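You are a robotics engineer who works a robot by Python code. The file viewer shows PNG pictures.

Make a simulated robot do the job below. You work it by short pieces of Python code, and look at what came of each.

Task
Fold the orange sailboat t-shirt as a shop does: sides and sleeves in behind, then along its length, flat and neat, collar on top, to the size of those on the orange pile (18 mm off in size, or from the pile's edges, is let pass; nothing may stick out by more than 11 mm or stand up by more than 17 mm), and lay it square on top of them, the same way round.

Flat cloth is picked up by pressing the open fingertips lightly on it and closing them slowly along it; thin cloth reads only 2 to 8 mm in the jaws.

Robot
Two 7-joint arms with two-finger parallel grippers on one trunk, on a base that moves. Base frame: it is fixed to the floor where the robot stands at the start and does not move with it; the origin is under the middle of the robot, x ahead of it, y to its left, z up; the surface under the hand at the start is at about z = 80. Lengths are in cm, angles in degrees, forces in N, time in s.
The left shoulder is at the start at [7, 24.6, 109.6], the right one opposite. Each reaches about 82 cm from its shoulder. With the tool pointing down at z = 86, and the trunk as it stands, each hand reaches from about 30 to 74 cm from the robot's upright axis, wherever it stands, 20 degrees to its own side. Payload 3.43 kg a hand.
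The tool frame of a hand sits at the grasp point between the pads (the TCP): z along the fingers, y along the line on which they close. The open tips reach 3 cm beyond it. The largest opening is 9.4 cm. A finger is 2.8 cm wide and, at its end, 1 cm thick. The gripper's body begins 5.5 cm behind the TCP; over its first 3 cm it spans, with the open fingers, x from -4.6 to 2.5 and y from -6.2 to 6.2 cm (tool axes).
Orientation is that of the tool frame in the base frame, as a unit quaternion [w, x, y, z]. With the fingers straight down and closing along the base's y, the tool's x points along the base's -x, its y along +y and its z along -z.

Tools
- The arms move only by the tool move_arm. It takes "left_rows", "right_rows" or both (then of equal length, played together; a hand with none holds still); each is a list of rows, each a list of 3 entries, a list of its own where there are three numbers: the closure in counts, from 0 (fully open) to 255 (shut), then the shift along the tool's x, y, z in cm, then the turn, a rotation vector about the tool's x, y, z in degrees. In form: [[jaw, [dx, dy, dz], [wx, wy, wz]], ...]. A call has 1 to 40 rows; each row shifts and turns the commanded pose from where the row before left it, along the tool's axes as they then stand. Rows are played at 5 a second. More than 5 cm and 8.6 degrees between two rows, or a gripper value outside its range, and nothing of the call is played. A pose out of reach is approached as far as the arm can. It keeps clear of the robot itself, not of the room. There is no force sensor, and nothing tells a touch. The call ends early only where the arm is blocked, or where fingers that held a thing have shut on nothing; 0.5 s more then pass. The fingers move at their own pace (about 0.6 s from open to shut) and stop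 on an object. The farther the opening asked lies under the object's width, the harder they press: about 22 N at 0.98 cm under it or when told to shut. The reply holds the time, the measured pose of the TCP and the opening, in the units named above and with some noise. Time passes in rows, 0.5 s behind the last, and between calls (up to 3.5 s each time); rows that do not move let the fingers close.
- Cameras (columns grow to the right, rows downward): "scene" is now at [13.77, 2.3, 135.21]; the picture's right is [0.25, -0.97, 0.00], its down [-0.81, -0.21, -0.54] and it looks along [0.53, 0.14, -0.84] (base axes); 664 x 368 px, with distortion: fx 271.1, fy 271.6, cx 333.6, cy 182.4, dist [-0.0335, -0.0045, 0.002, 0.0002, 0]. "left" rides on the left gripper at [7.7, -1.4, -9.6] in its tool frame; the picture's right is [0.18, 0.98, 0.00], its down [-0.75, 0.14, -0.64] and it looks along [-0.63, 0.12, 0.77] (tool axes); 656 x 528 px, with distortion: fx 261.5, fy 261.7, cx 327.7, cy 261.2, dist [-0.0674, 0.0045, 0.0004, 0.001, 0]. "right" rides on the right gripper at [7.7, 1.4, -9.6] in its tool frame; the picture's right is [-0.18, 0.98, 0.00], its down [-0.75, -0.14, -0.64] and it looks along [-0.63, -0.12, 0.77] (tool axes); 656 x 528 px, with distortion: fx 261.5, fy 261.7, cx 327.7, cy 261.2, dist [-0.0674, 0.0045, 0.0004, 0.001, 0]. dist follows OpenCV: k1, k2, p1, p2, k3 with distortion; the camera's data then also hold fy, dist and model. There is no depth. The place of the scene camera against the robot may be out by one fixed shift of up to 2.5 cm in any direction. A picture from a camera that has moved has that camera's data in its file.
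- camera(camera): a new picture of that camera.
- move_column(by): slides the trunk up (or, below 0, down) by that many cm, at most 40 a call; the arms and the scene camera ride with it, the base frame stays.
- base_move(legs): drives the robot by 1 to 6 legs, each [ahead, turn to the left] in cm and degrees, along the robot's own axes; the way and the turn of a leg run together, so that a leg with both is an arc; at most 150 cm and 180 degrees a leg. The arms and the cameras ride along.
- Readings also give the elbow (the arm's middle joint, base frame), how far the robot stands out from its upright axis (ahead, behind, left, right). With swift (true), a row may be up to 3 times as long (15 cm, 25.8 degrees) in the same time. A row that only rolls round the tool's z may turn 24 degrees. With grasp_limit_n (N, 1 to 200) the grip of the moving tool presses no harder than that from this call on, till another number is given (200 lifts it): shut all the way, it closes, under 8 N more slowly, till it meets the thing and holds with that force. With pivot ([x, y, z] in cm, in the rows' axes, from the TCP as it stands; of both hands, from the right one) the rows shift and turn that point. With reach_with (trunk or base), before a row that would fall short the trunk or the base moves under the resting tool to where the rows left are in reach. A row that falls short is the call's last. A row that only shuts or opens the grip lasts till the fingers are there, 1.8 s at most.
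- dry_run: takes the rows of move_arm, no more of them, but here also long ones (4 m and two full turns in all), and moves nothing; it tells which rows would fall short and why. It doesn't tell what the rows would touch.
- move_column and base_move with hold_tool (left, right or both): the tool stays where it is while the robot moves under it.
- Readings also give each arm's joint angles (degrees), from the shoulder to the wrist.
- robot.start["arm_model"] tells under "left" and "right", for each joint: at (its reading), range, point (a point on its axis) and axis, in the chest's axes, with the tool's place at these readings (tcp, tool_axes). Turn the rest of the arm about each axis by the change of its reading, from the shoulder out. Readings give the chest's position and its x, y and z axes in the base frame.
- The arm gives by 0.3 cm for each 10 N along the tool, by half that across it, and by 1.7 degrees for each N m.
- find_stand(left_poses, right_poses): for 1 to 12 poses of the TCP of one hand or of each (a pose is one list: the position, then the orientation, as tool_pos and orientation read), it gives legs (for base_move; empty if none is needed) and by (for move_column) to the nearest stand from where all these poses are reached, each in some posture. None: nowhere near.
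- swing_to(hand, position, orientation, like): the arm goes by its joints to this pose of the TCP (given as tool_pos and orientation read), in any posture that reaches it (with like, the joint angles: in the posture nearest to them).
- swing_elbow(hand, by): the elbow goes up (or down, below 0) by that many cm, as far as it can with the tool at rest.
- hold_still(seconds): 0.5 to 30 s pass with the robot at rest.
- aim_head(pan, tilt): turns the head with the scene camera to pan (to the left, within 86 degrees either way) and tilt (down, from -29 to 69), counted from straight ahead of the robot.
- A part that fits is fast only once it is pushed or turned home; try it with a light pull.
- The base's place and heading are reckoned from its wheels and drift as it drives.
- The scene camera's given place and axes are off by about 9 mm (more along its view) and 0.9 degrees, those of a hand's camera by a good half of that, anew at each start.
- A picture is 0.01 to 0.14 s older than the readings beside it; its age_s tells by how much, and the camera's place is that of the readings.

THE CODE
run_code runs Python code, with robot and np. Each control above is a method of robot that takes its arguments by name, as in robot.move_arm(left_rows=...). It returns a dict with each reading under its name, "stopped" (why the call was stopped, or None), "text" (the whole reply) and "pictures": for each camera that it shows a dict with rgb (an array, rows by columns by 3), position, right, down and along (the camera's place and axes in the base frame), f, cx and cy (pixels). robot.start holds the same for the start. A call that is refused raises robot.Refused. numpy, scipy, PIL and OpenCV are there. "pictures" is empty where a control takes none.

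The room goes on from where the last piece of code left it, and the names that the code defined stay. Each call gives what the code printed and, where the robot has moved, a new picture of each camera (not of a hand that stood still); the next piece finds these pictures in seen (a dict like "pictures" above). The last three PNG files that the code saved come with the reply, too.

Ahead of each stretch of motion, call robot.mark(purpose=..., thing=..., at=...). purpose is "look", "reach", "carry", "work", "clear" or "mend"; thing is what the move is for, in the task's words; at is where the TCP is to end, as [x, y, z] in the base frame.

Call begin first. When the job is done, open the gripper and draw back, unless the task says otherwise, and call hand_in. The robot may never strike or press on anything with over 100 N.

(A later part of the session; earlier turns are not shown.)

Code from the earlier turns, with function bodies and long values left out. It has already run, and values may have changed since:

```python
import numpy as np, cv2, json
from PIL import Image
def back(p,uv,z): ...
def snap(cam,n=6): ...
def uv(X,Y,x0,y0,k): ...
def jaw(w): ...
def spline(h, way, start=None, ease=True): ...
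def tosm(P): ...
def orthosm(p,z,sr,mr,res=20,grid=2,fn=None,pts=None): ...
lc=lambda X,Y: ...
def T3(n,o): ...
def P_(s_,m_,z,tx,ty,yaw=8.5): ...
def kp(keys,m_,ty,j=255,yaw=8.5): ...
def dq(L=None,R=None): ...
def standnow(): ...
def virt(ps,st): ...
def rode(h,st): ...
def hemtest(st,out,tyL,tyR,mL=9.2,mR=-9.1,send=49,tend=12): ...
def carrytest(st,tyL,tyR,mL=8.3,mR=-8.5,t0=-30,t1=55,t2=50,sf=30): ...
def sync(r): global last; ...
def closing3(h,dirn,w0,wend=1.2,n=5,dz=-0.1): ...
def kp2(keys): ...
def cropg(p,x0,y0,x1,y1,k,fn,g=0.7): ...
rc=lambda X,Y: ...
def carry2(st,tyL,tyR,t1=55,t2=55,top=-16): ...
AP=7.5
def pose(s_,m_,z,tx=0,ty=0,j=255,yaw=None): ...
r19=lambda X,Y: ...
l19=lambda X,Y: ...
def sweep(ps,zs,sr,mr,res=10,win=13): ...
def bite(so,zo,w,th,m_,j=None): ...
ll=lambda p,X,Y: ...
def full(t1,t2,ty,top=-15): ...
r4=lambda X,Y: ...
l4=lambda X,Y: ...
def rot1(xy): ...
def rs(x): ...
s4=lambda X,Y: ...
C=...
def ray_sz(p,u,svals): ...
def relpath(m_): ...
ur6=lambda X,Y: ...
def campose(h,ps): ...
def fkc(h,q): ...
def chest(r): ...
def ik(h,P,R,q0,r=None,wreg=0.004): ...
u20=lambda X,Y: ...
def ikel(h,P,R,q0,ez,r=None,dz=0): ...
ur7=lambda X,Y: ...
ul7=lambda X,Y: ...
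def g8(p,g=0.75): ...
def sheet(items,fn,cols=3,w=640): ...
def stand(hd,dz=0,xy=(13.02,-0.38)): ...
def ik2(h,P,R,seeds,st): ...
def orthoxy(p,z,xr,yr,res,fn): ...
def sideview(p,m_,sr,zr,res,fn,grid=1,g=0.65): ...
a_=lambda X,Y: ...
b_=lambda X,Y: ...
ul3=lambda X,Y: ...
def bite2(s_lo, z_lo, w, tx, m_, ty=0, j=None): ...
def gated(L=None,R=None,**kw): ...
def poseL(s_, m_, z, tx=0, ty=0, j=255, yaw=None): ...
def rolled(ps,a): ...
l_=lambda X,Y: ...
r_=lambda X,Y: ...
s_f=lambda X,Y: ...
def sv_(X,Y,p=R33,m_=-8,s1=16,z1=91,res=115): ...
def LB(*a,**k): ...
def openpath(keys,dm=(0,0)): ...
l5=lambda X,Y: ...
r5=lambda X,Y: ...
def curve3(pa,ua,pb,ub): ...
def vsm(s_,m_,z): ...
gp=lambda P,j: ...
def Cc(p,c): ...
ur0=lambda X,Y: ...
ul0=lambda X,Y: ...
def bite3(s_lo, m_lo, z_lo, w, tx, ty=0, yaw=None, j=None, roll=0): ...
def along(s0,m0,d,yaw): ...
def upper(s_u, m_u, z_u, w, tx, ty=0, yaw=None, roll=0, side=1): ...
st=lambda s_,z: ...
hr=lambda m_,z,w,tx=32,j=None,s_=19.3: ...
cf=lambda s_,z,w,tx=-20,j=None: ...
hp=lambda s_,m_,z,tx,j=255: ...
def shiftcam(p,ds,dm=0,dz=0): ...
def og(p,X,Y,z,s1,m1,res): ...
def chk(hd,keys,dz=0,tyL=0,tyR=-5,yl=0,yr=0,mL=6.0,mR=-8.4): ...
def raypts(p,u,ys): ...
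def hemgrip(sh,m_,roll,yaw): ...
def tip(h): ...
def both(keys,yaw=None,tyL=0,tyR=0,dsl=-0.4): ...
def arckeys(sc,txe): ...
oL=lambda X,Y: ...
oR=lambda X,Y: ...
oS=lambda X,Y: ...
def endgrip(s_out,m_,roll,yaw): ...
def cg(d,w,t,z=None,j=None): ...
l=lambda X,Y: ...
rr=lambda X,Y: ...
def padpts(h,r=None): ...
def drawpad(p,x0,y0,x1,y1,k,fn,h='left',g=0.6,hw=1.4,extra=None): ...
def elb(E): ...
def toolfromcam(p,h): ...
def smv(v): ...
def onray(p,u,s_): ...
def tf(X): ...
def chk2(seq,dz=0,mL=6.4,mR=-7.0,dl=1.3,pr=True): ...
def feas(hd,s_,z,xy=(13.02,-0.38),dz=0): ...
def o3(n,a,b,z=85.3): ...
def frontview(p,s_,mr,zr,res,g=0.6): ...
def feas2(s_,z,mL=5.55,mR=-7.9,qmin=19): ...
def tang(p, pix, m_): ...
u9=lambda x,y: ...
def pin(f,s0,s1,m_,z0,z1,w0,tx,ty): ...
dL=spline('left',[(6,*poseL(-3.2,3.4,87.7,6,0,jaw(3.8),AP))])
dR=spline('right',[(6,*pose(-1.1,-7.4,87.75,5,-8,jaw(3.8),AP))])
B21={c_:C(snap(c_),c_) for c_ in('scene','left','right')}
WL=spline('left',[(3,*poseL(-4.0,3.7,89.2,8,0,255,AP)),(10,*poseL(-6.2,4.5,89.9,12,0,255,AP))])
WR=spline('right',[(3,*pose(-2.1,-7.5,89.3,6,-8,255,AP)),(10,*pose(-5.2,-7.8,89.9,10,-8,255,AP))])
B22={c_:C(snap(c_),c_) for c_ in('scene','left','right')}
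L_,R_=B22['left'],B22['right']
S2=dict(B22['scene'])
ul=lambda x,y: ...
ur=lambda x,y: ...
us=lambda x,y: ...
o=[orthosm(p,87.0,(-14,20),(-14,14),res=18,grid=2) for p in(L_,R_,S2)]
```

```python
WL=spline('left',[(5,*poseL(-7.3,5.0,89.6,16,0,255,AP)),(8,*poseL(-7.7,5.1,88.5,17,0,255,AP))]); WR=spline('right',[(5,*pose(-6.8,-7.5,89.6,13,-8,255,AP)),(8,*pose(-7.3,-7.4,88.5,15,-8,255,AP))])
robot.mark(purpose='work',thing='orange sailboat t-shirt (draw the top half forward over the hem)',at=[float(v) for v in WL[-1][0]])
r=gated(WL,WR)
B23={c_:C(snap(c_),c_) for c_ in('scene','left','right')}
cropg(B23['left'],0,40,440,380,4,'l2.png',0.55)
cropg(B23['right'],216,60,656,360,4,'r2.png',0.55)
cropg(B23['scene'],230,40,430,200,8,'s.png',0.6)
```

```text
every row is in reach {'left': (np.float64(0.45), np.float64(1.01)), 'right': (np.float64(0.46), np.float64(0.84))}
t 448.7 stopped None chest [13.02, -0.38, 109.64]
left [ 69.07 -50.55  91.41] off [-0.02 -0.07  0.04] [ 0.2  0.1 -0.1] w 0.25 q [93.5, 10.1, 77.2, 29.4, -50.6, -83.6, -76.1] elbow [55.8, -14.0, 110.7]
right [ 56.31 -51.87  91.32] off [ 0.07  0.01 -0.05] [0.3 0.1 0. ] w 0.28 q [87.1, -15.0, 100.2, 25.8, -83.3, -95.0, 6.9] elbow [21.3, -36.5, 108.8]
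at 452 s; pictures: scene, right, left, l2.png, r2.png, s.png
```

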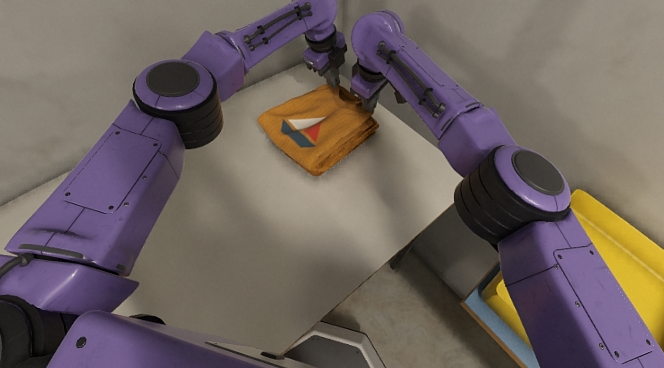

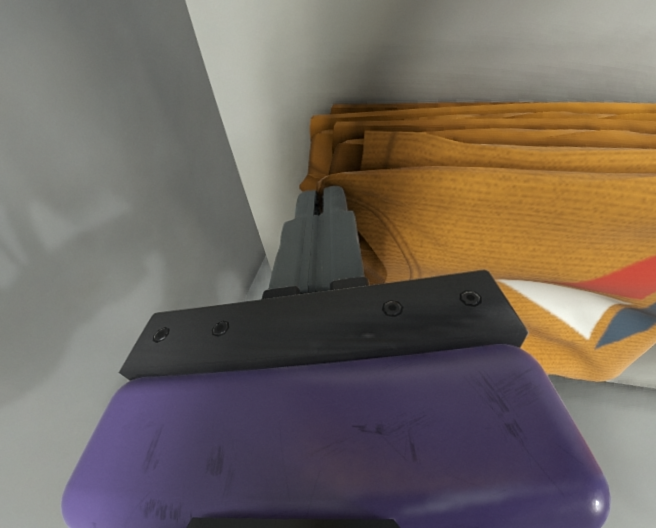

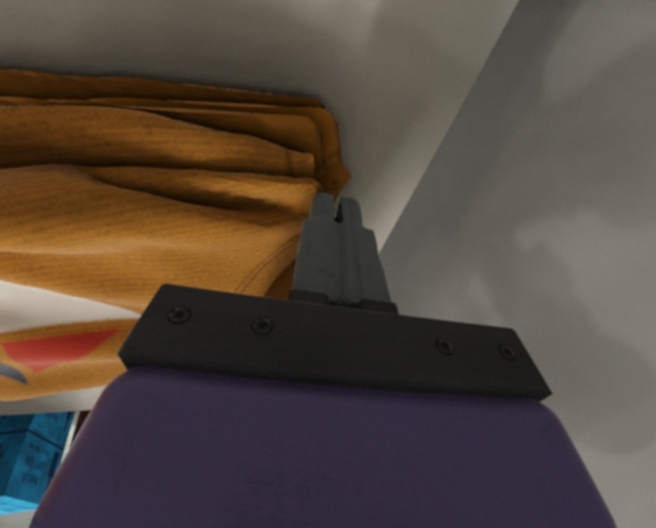

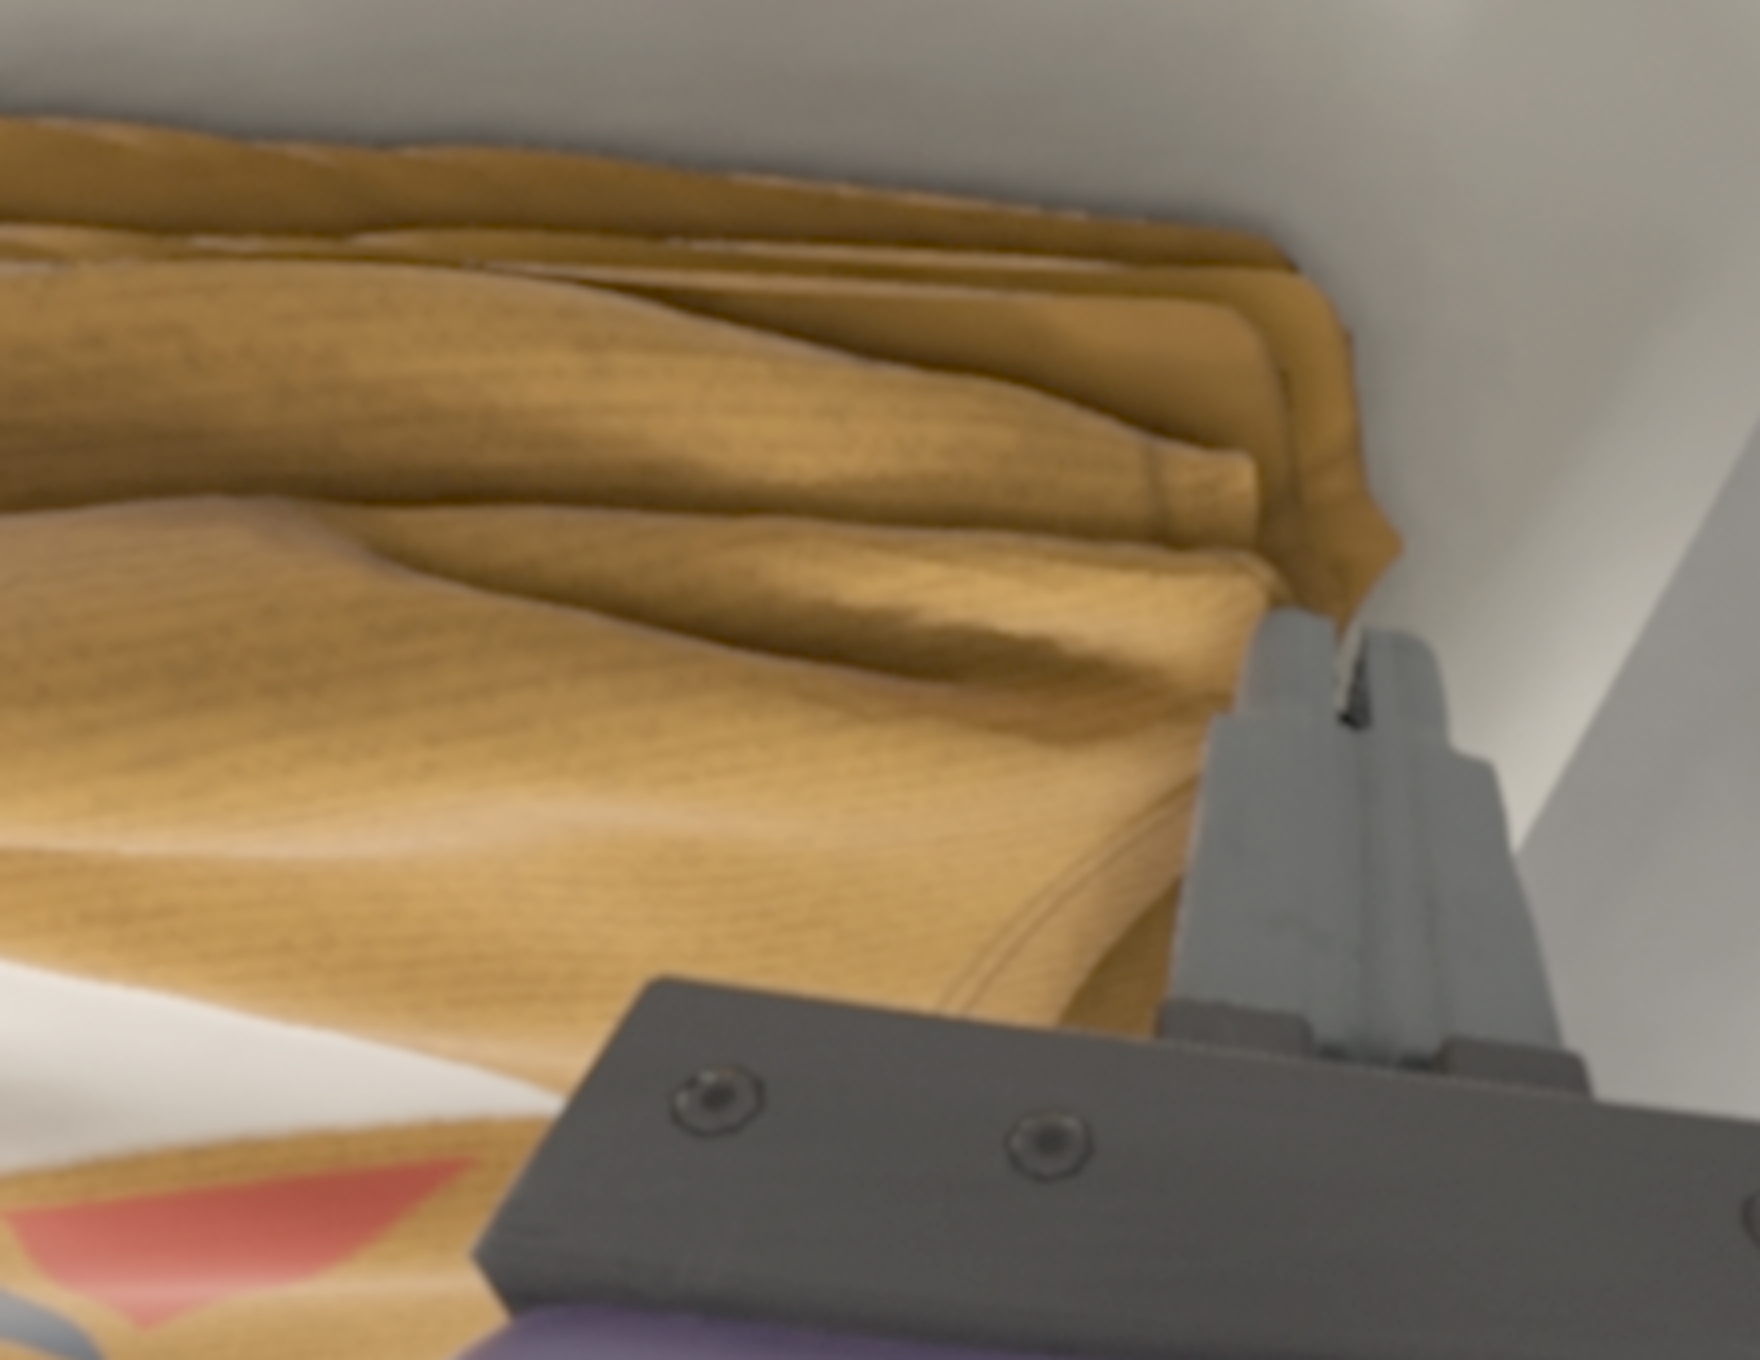

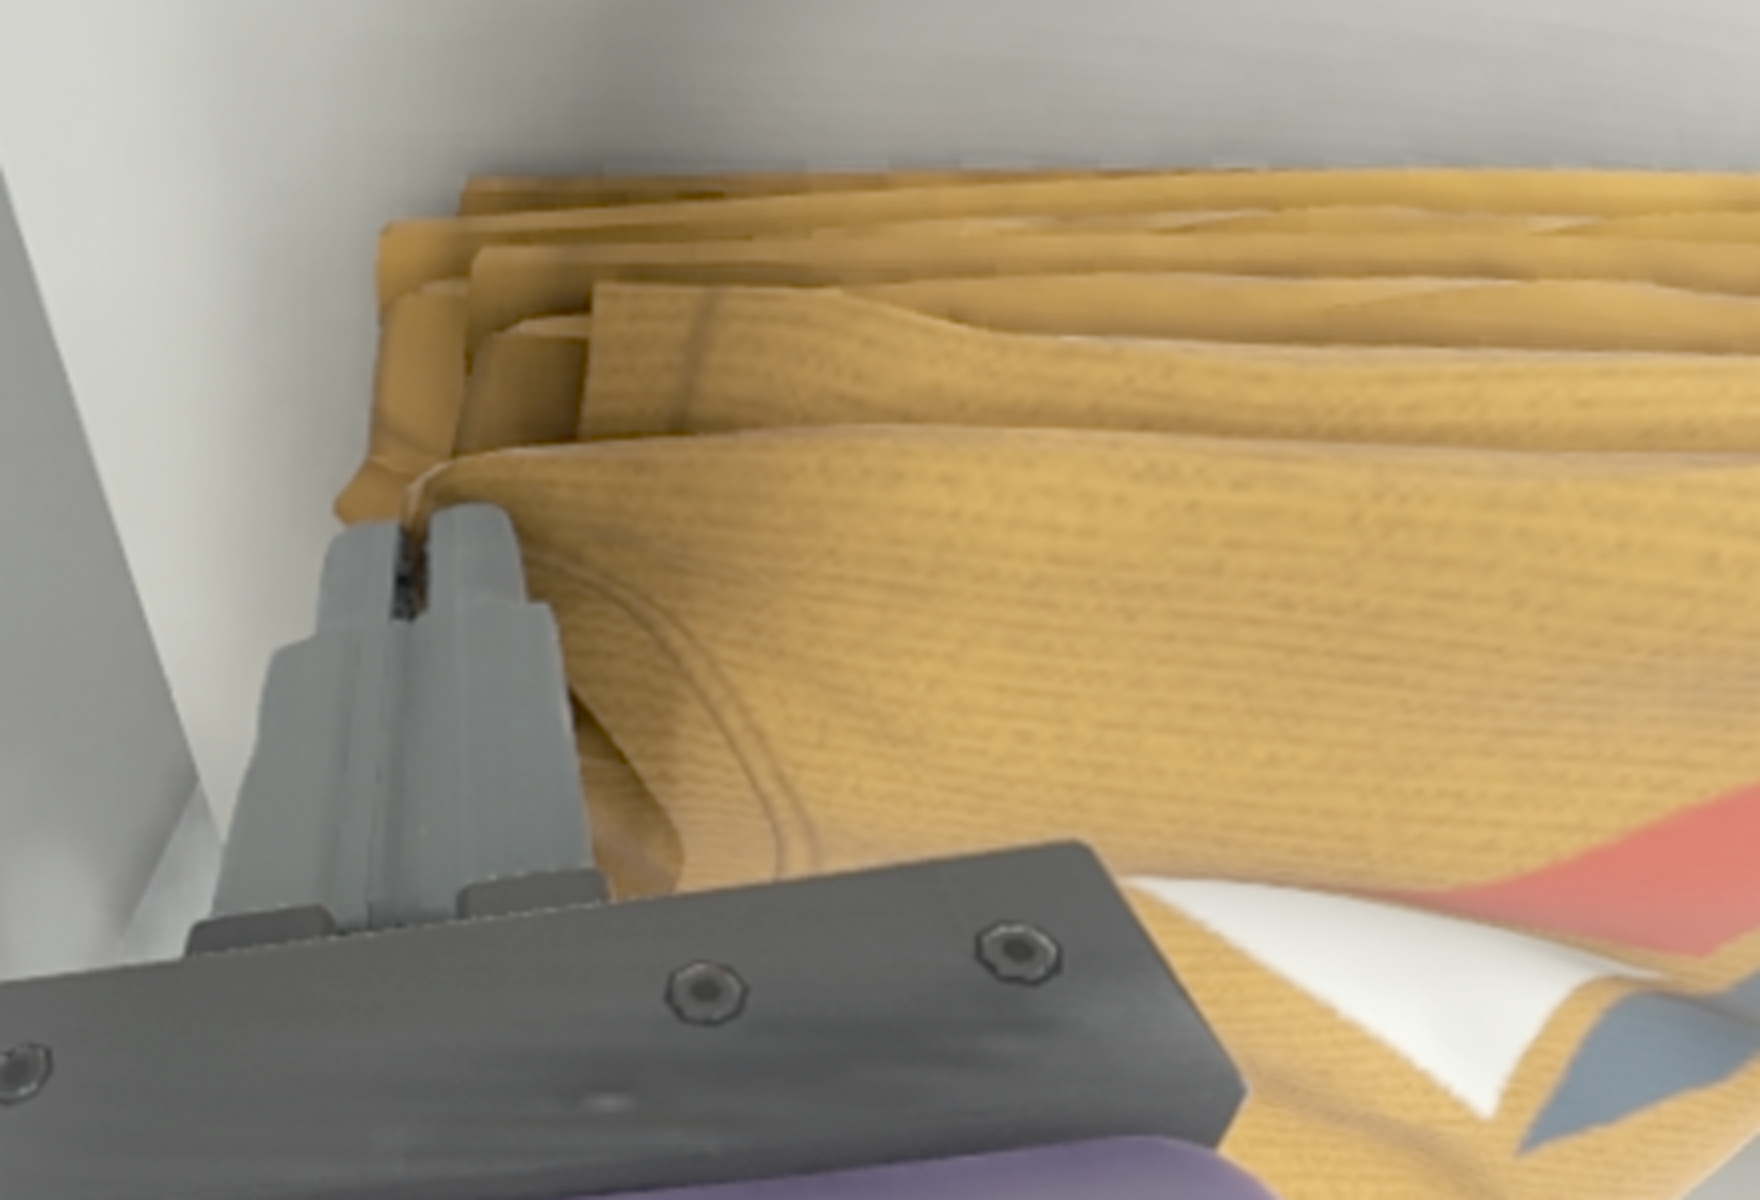

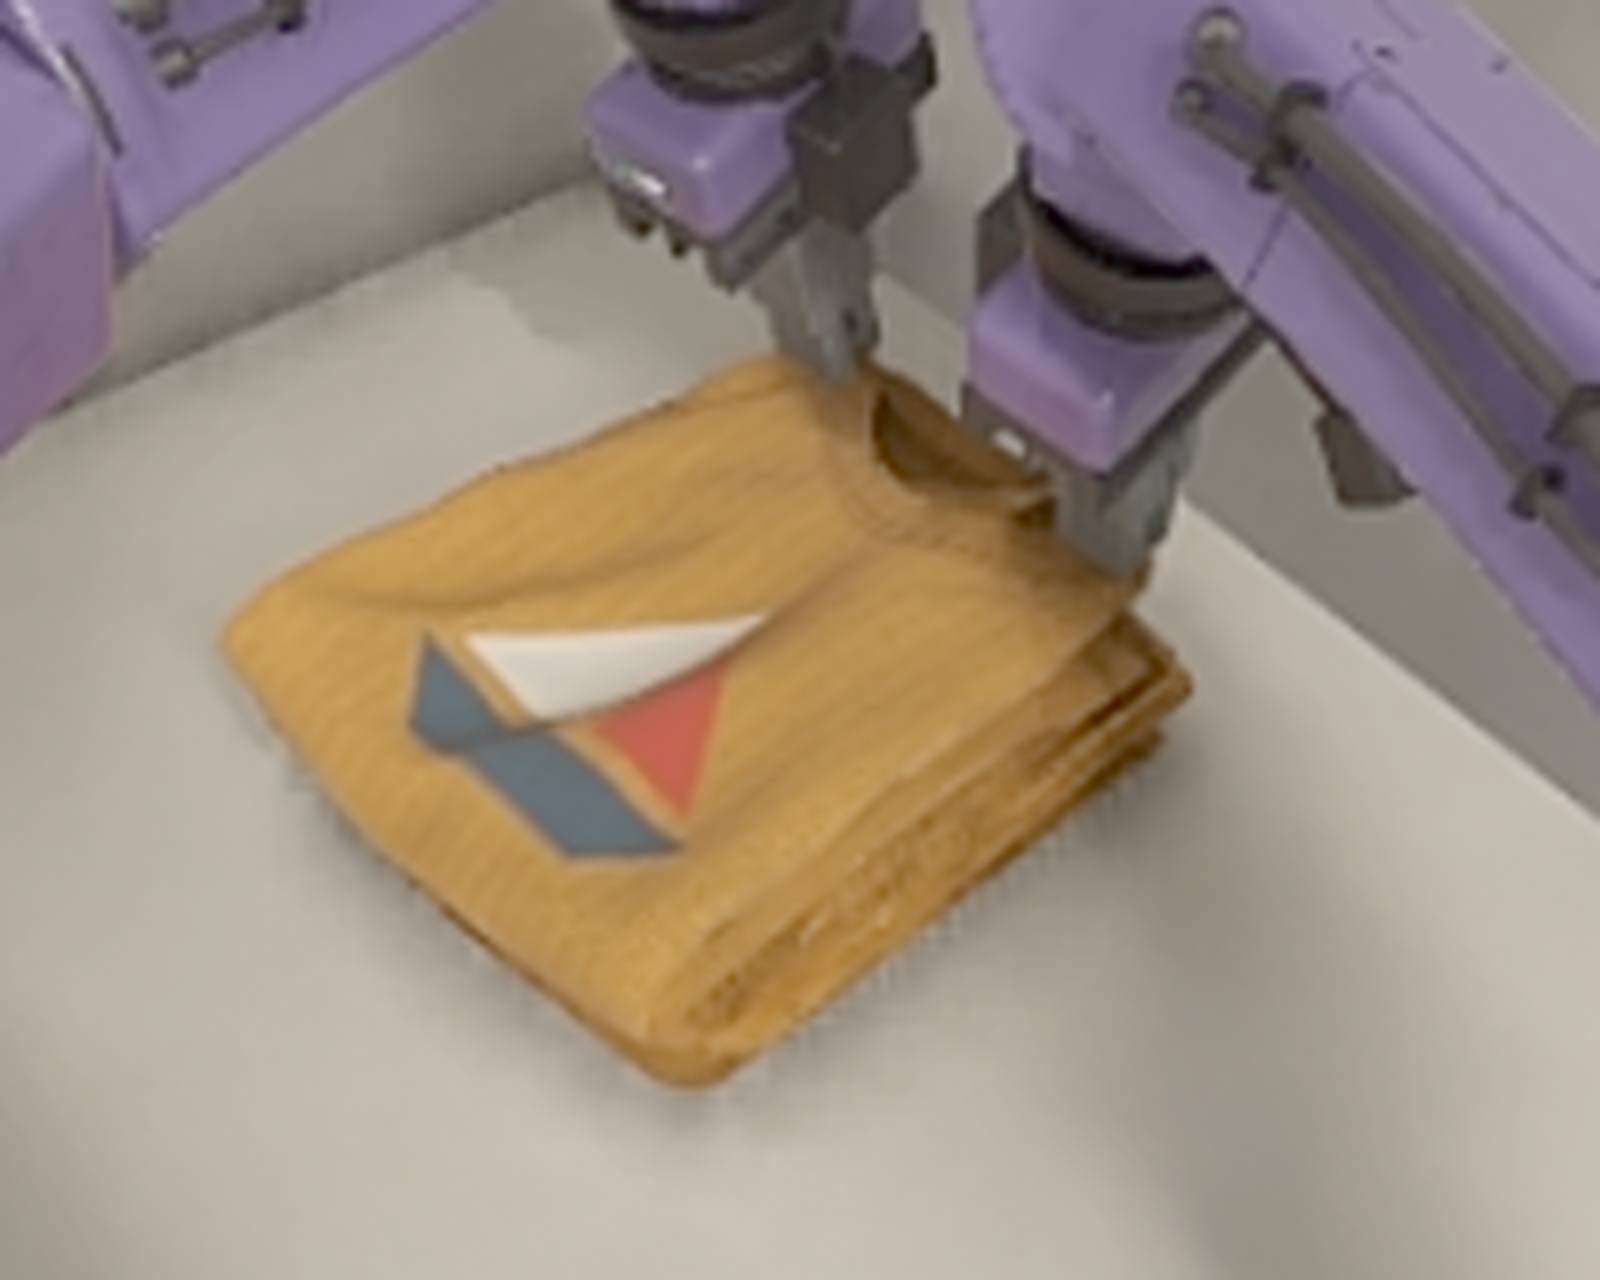

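```python
WL=spline('left',[(2,*upper(-7.6,5.1,88.7,1.6,19,0,AP,180)),(5,*upper(-7.6,5.1,89.3,3.6,22,0,AP,180)),(8,*upper(-7.0,5.3,92.0,3.8,21,0,AP,180)),(16,*poseL(1.0,6.0,100.0,8,0,jaw(3.8),AP))],ease=False)
WR=spline('right',[(2,*upper(-7.2,-7.4,88.7,1.6,17,-8,AP,0)),(5,*upper(-7.2,-7.4,89.3,3.6,20,-8,AP,0)),(8,*upper(-6.6,-7.5,92.0,3.8,19,-8,AP,0)),(16,*pose(1.0,-8.0,100.0,6,-6,jaw(3.8),AP))],ease=False)
robot.mark(purpose='clear',thing='orange sailboat t-shirt',at=[float(v) for v in WL[-1][0]])
r=gated(WL,WR)
B24={c_:C(snap(c_),c_) for c_ in('scene','left','right')}
cropg(B24['left'],100,50,460,310,5,'l2.png',0.55)
cropg(B24['right'],200,50,560,310,5,'r2.png',0.55)
cropg(B24['scene'],230,40,430,200,8,'s.png',0.6)
```

```text
every row is in reach {'left': (np.float64(2.03), np.float64(1.63)), 'right': (np.float64(1.97), np.float64(1.64))}
t 455.8 stopped None chest [13.01, -0.39, 109.6]
left [ 68.88 -42.22 103.02] off [-0.02 -0.03  0.05] [-0.1 -0.3 -0. ] w 3.64 q [107.8, 25.7, 78.0, 53.2, -40.8, -106.9, -57.4] elbow [60.5, -7.2, 117.4]
right [ 54.72 -44.2  102.97] off [-0.01 -0.03  0.  ] [-0.1 -0.4  0. ] w 3.89 q [95.4, -12.2, 109.8, 39.3, -64.1, -121.9, 29.6] elbow [20.3, -37.6, 113.2]
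at 456 s; pictures: scene, right, left, l2.png, r2.png, s.png
```

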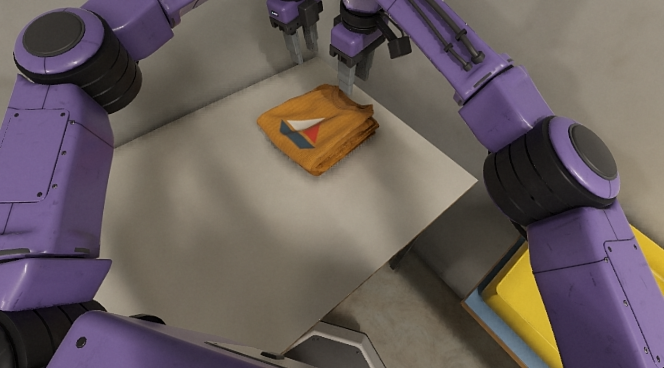

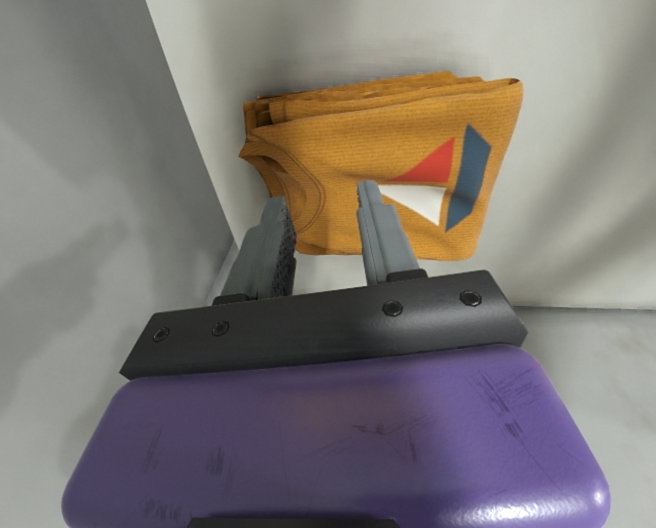

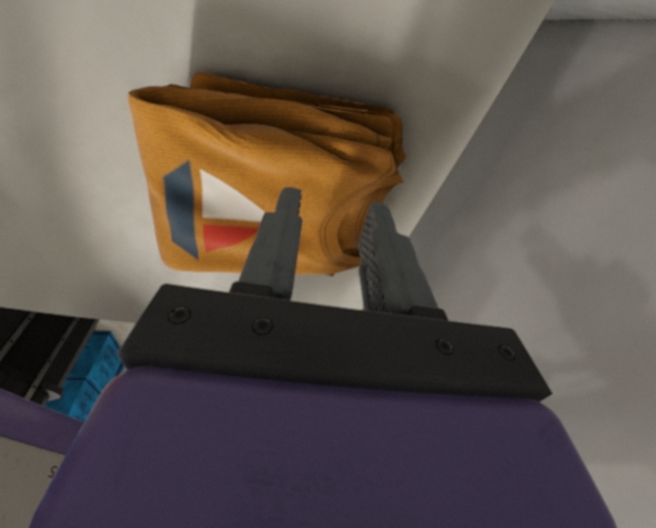

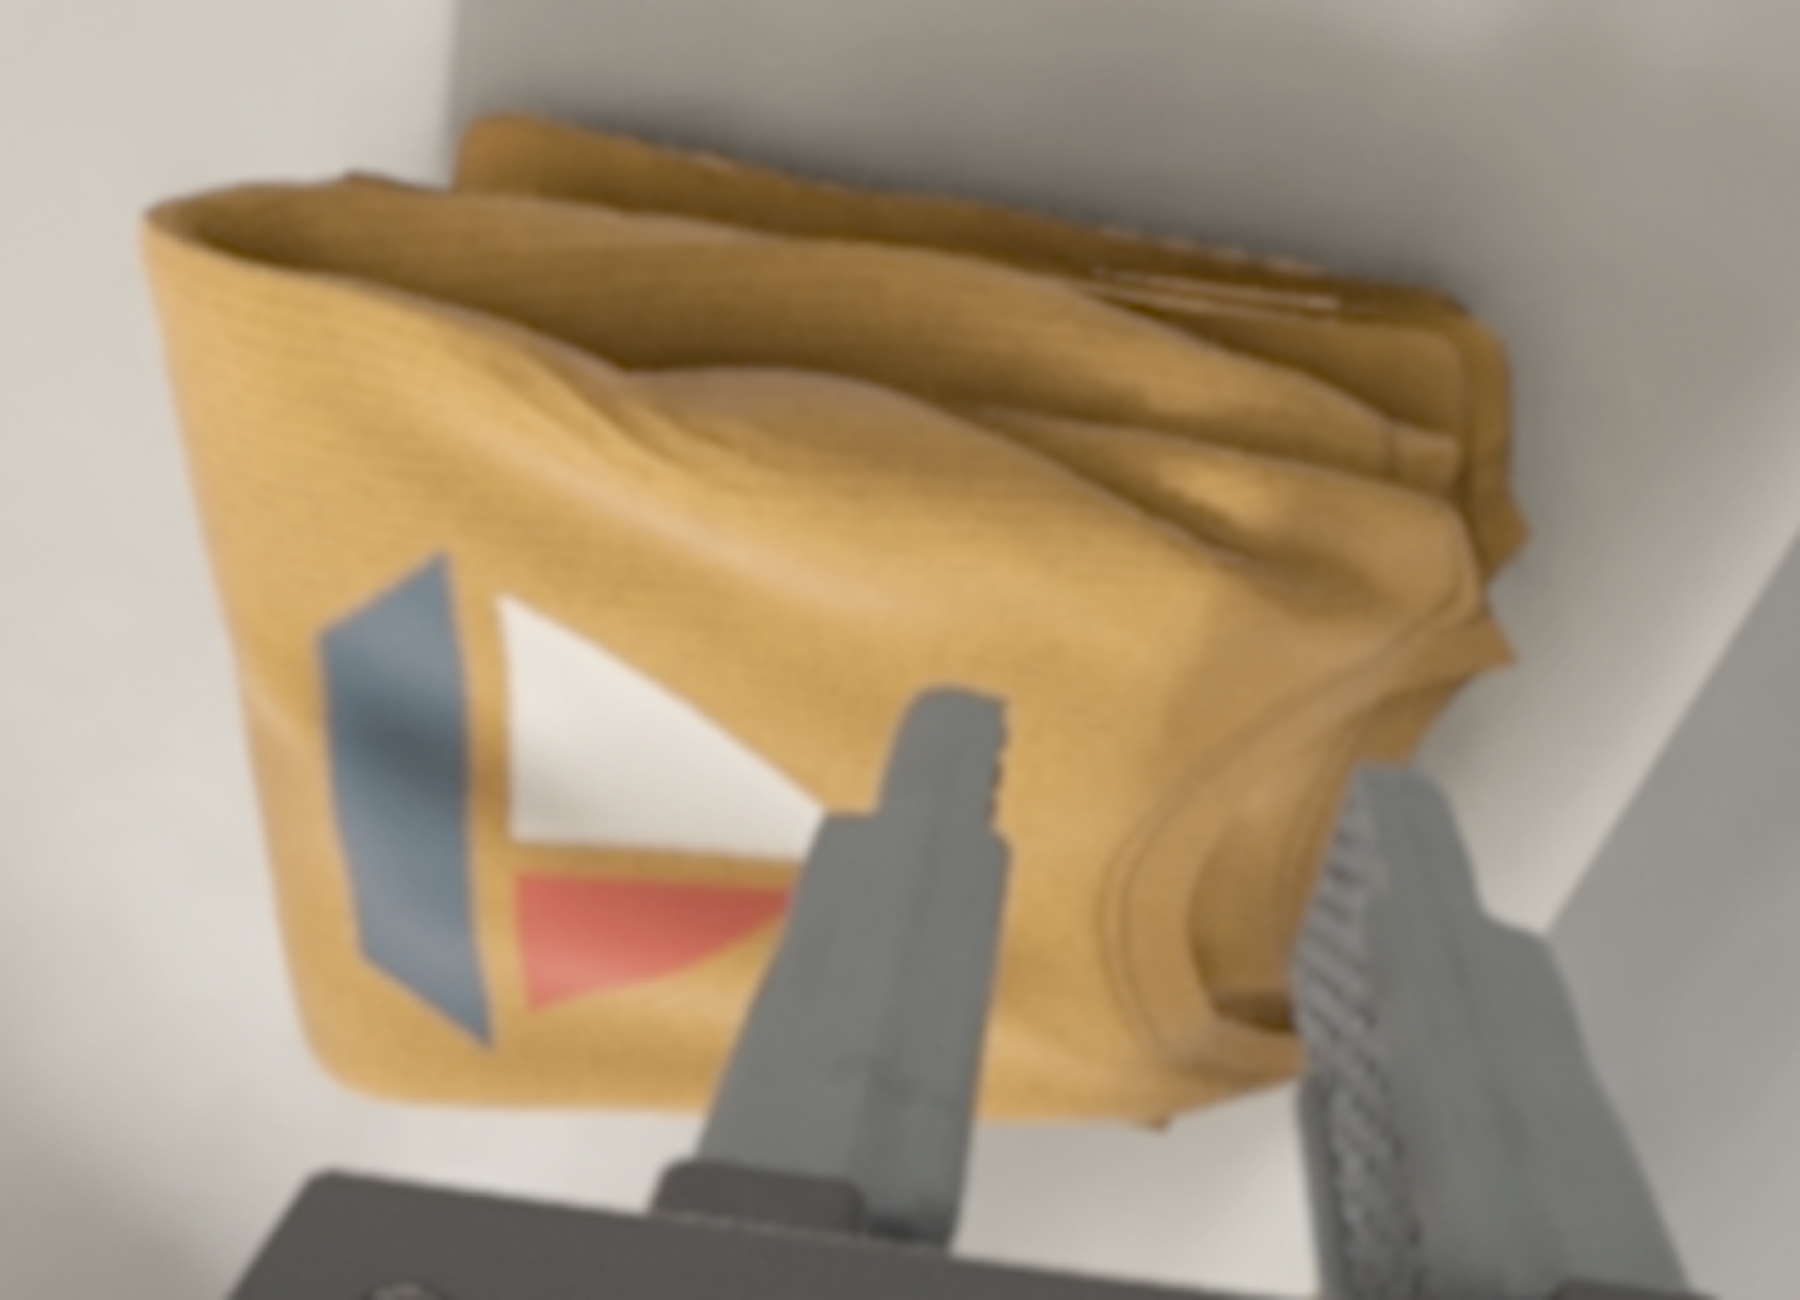

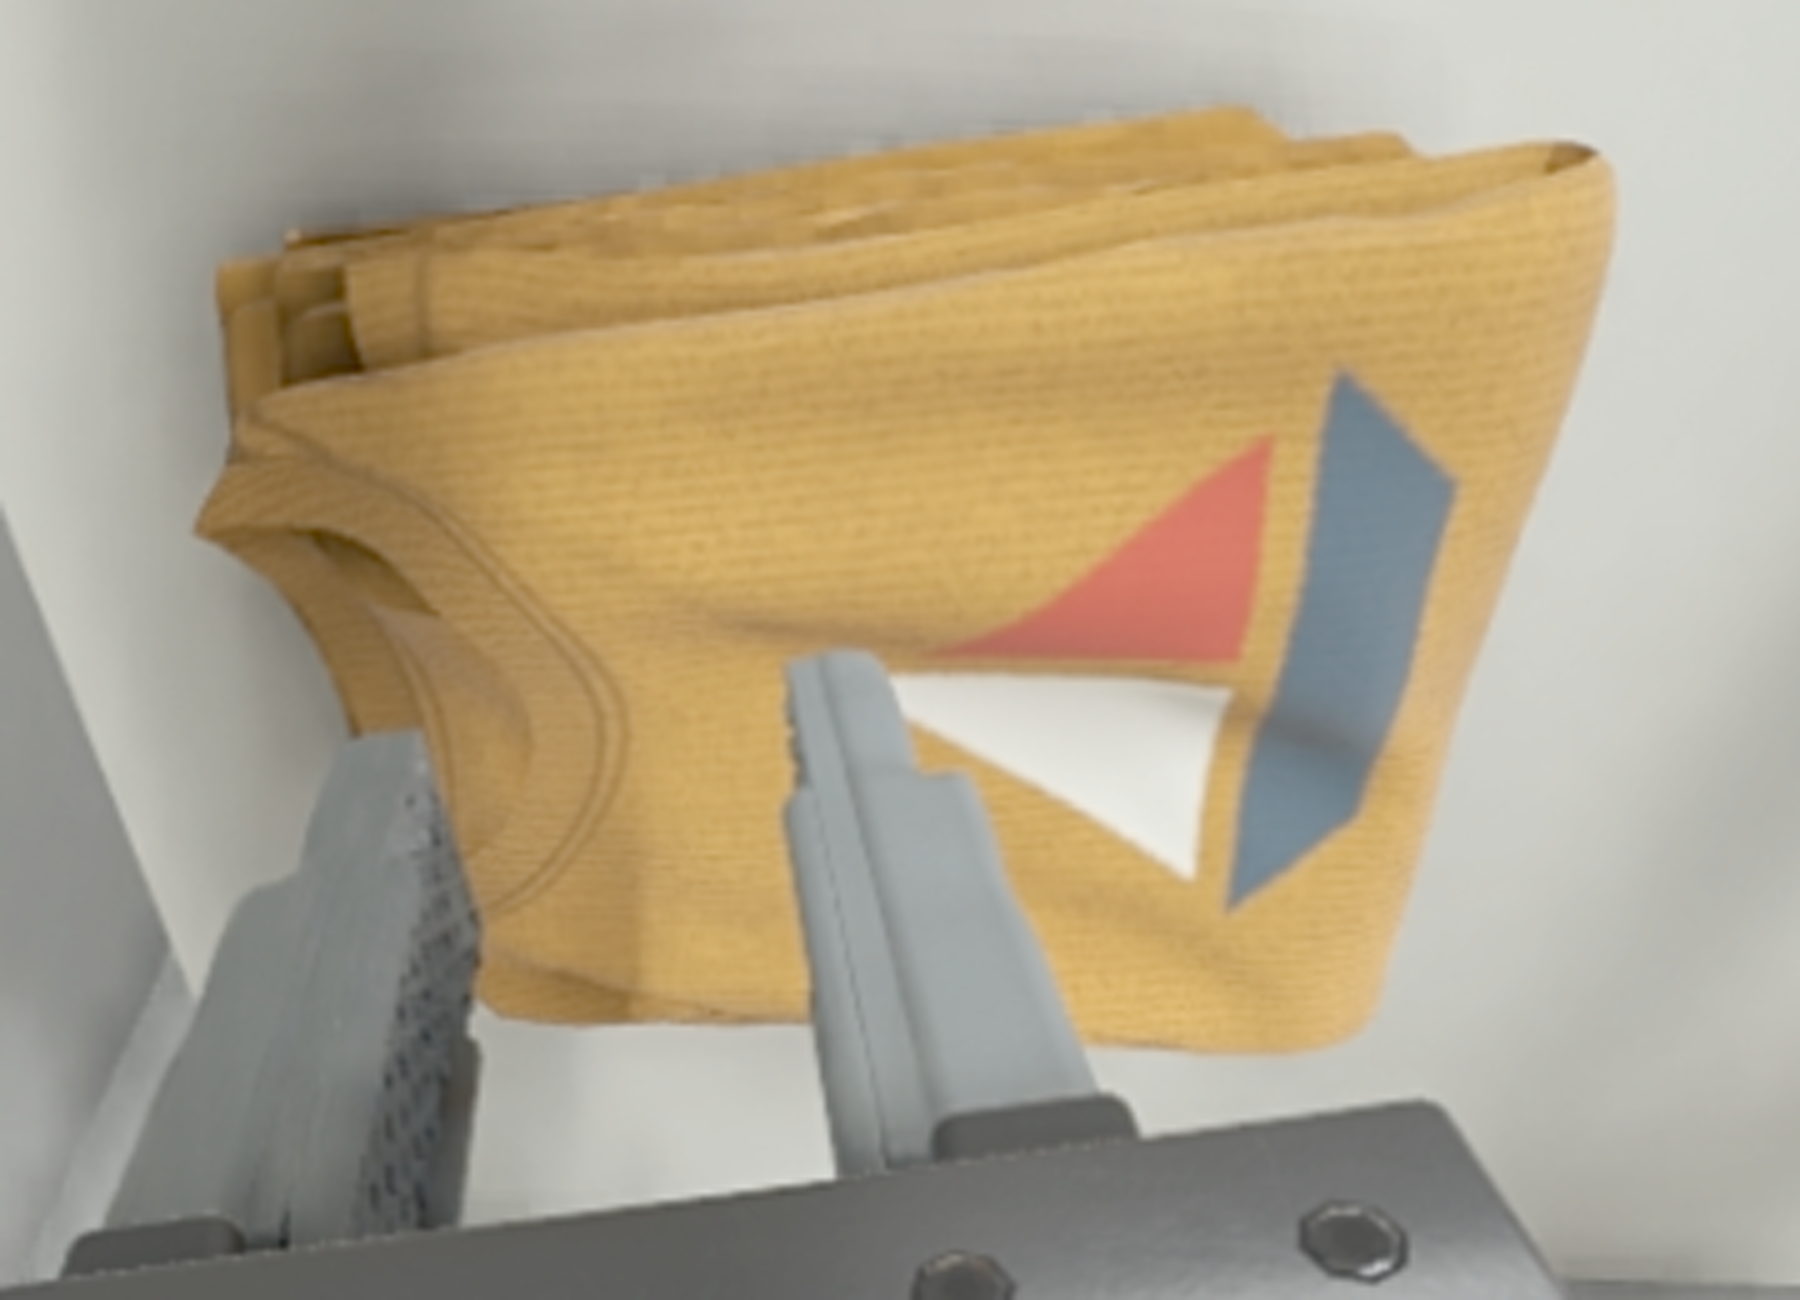

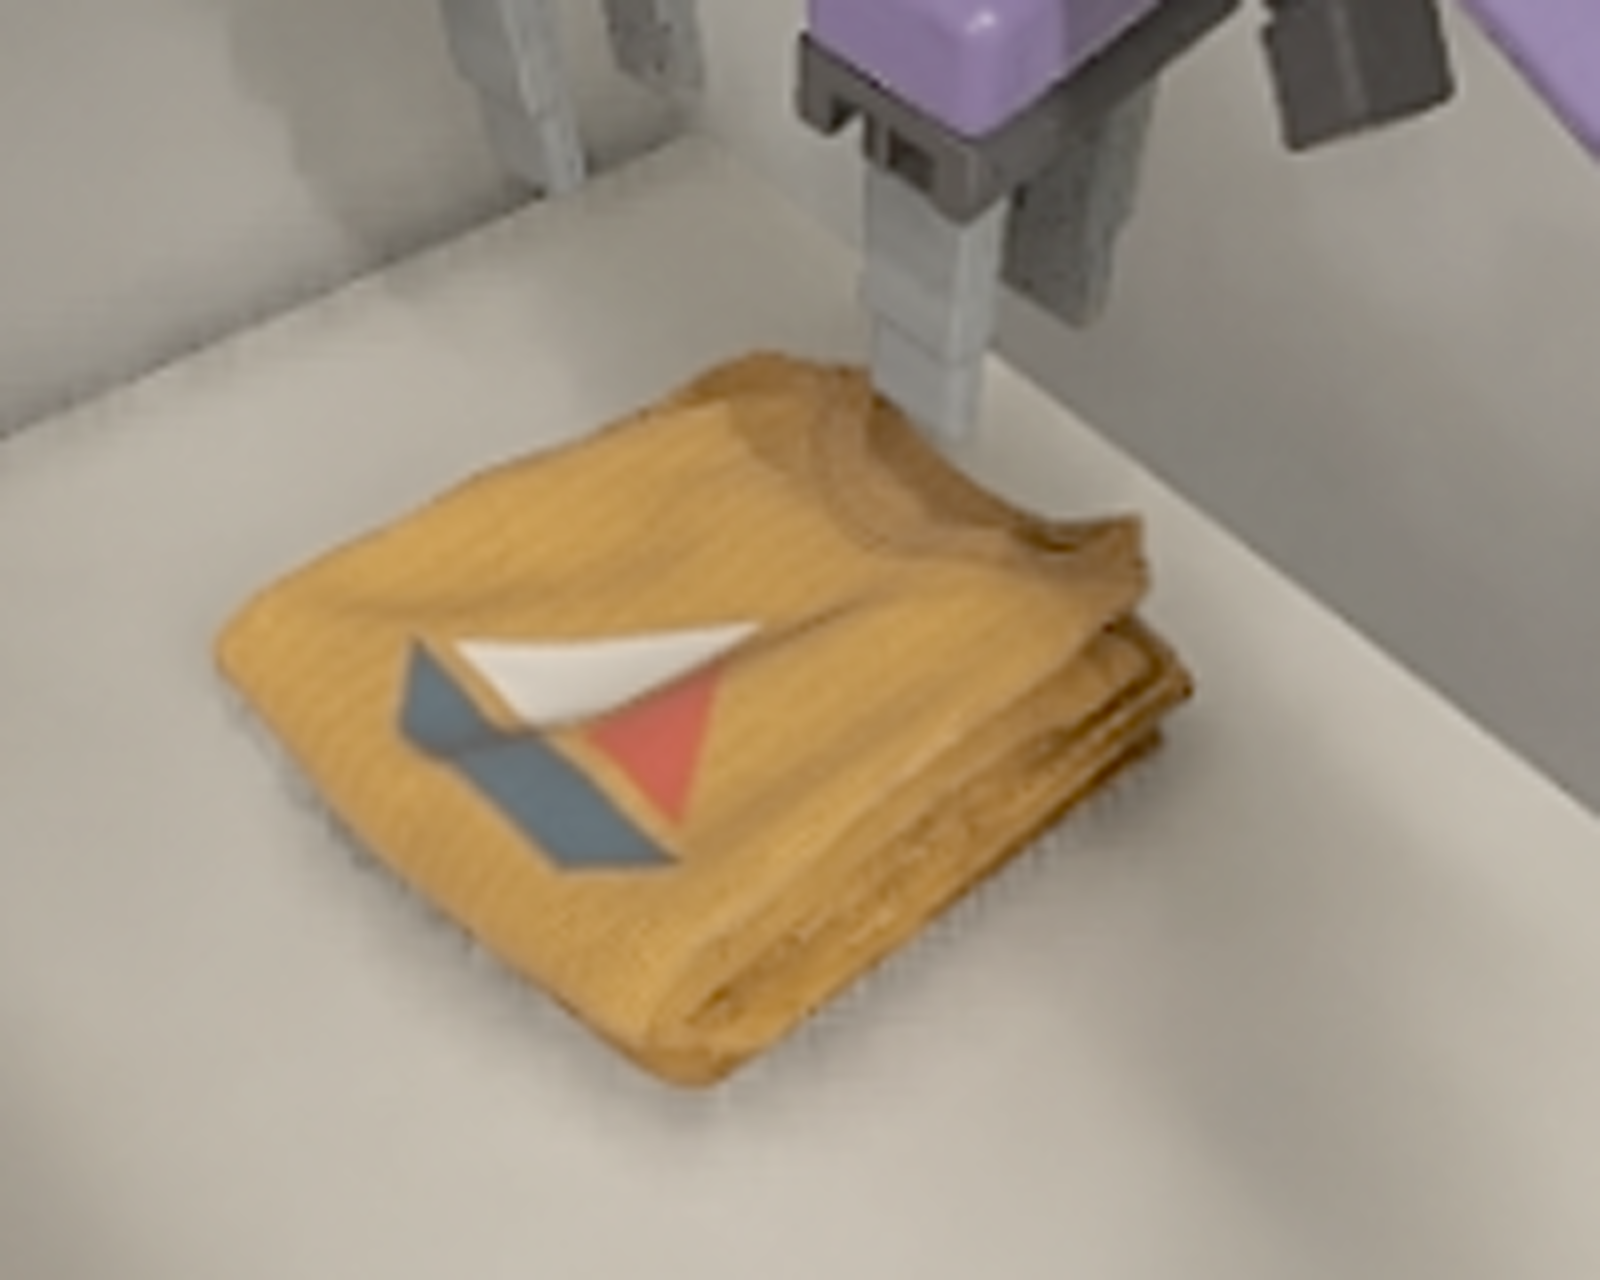

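```python
L_,R_=B24['left'],B24['right']; S2=dict(B24['scene']); S2['cx']-=0.6; S2['cy']+=0.7
ul=lambda x,y:(L_,uv(x,y,100,50,5)); ur=lambda x,y:(R_,uv(x,y,200,50,5)); us=lambda x,y:(S2,uv(x,y,230,40,8))
T3('far tip',[ul(1520,660),us(872,372)]); T3('near tip',[ur(193,527),us(1141,515)]); T3('far shoulder',[ul(1450,503),ur(495,1015)]); T3('near shoulder',[ur(255,402),us(1148,598)])
for n,a,b in[('hull far',(446,547),(1227,913)),('hull near',(495,1053),(1342,367)),('hull bot far',(318,637),(1357,815)),('hull bot near',(360,957),(1458,485)),('sail far',(497,592),(1195,882)),('sail mid',(512,840),(1233,689)),('red mid',(516,875),(1240,660)),('red near',(530,1010),(1274,433)),('near flap',(1167,1130),(347,265)),('neck stitch',(1098,915),(625,720)),('neck edge',(1190,915),(530,730)),('far fold',(142,220),(1372,1020)),('near fold',(320,1065),(1612,175))]: T3(n,[ul(*a),ur(*b)])
o=[orthosm(p,88.5,(-14,20),(-14,14),res=18,grid=2) for p in(L_,R_,S2)]
Image.fromarray(np.hstack(o)).save('o.png')
o=[orthosm(p,87.0,(-14,20),(-14,14),res=18,grid=2) for p in(L_,R_,S2)]
Image.fromarray(np.hstack(o)).save('o2.png')
print(tosm(L_['position']),L_['position'][2],tosm(R_['position']),R_['position'][2])
```

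```text
far tip [-8.96  3.92] z 87.59 err 1.7
near tip [-9.16 -7.06] z 87.71 err 0.2
far shoulder [-6.45  6.8 ] z 88.12 err 1.3
near shoulder [-7.51 -8.79] z 86.46 err 0.5
hull far [11.21  4.01] z 89.54 err 0.2
hull near [11.71 -7.41] z 89.14 err 0.3
hull bot far [13.69  1.96] z 89.07 err 0.3
hull bot near [14.11 -5.08] z 89.01 err 0.4
sail far [10.5   3.23] z 89.32 err 0.4
sail mid [10.66 -1.67] z 89.44 err 0.4
red mid [10.65 -2.38] z 89.58 err 0.2
red near [10.89 -6.32] z 88.89 err 0.1
near flap [ -4.72 -10.85] z 86.86 err 0.1
neck stitch [-1.05 -2.39] z 89.32 err 0.4
neck edge [-3.1  -2.31] z 89.14 err 0.3
far fold [15.24  8.31] z 89.06 err 0.1
near fold [16.07 -9.37] z 87.63 err 1.0
[ 4.3745093  12.89787876] 112.33339662889041 [  3.79196316 -16.61587954] 111.91301461265286
at 456 s; pictures: o.png, o2.png
```

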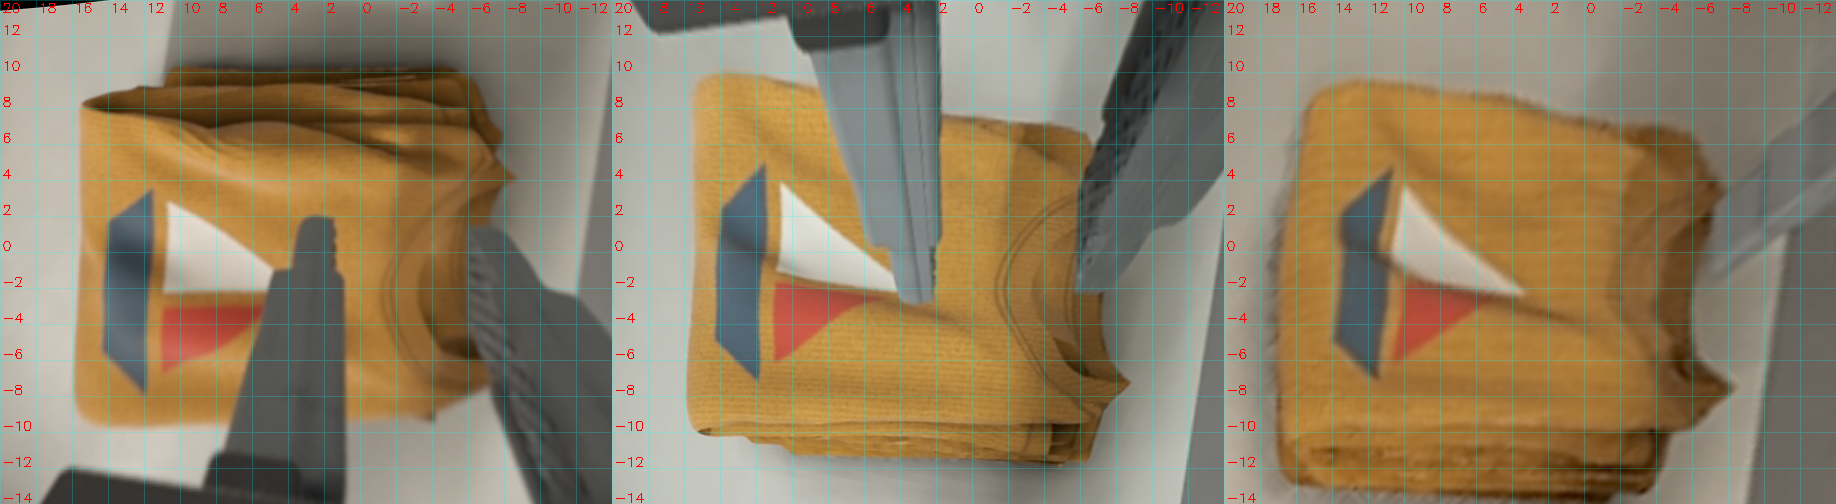

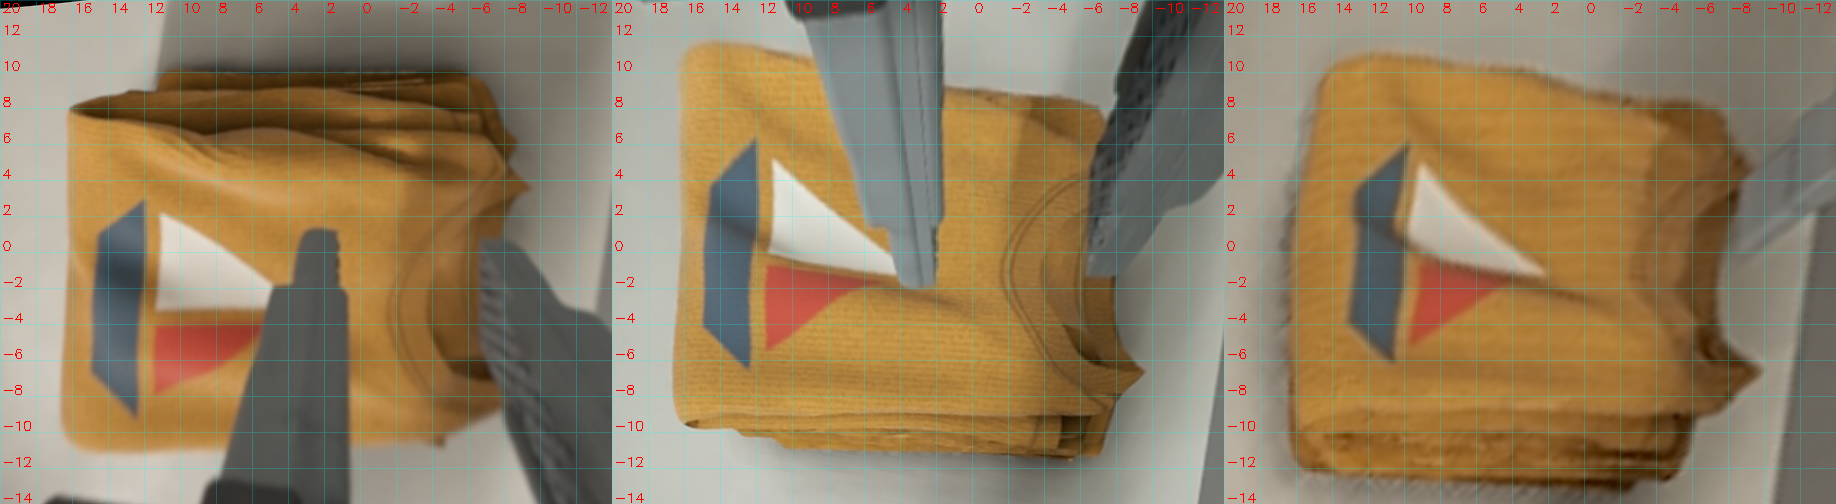

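```python
def shots():
    B={c:C(snap(c),c) for c in('scene','left','right')}
    B['scene']['cx']-=0.6; B['scene']['cy']+=0.7
    return B
B25=shots()
print(B25['scene']['cx'],B24['scene']['cx'],B25['scene']['position'],B24['scene']['position'])
Image.fromarray(cv2.resize(B25['scene']['rgb'],None,fx=2,fy=2,interpolation=cv2.INTER_CUBIC)).save('a.png')
cropg(B25['left'],0,0,656,528,2,'b.png',0.8)
cropg(B25['right'],0,0,656,528,2,'c.png',0.8)
print(tip('left'),tip('right'))
```

```text
333.0 333.6 [ 22.94957004 -11.52442159 133.95039268] [ 22.94957004 -11.52442159 133.95039268]
(np.float64(1.0), np.float64(6.0), np.float64(100.0)) (np.float64(1.0), np.float64(-8.0), np.float64(100.0))
at 456 s; pictures: a.png, b.png, c.png
```

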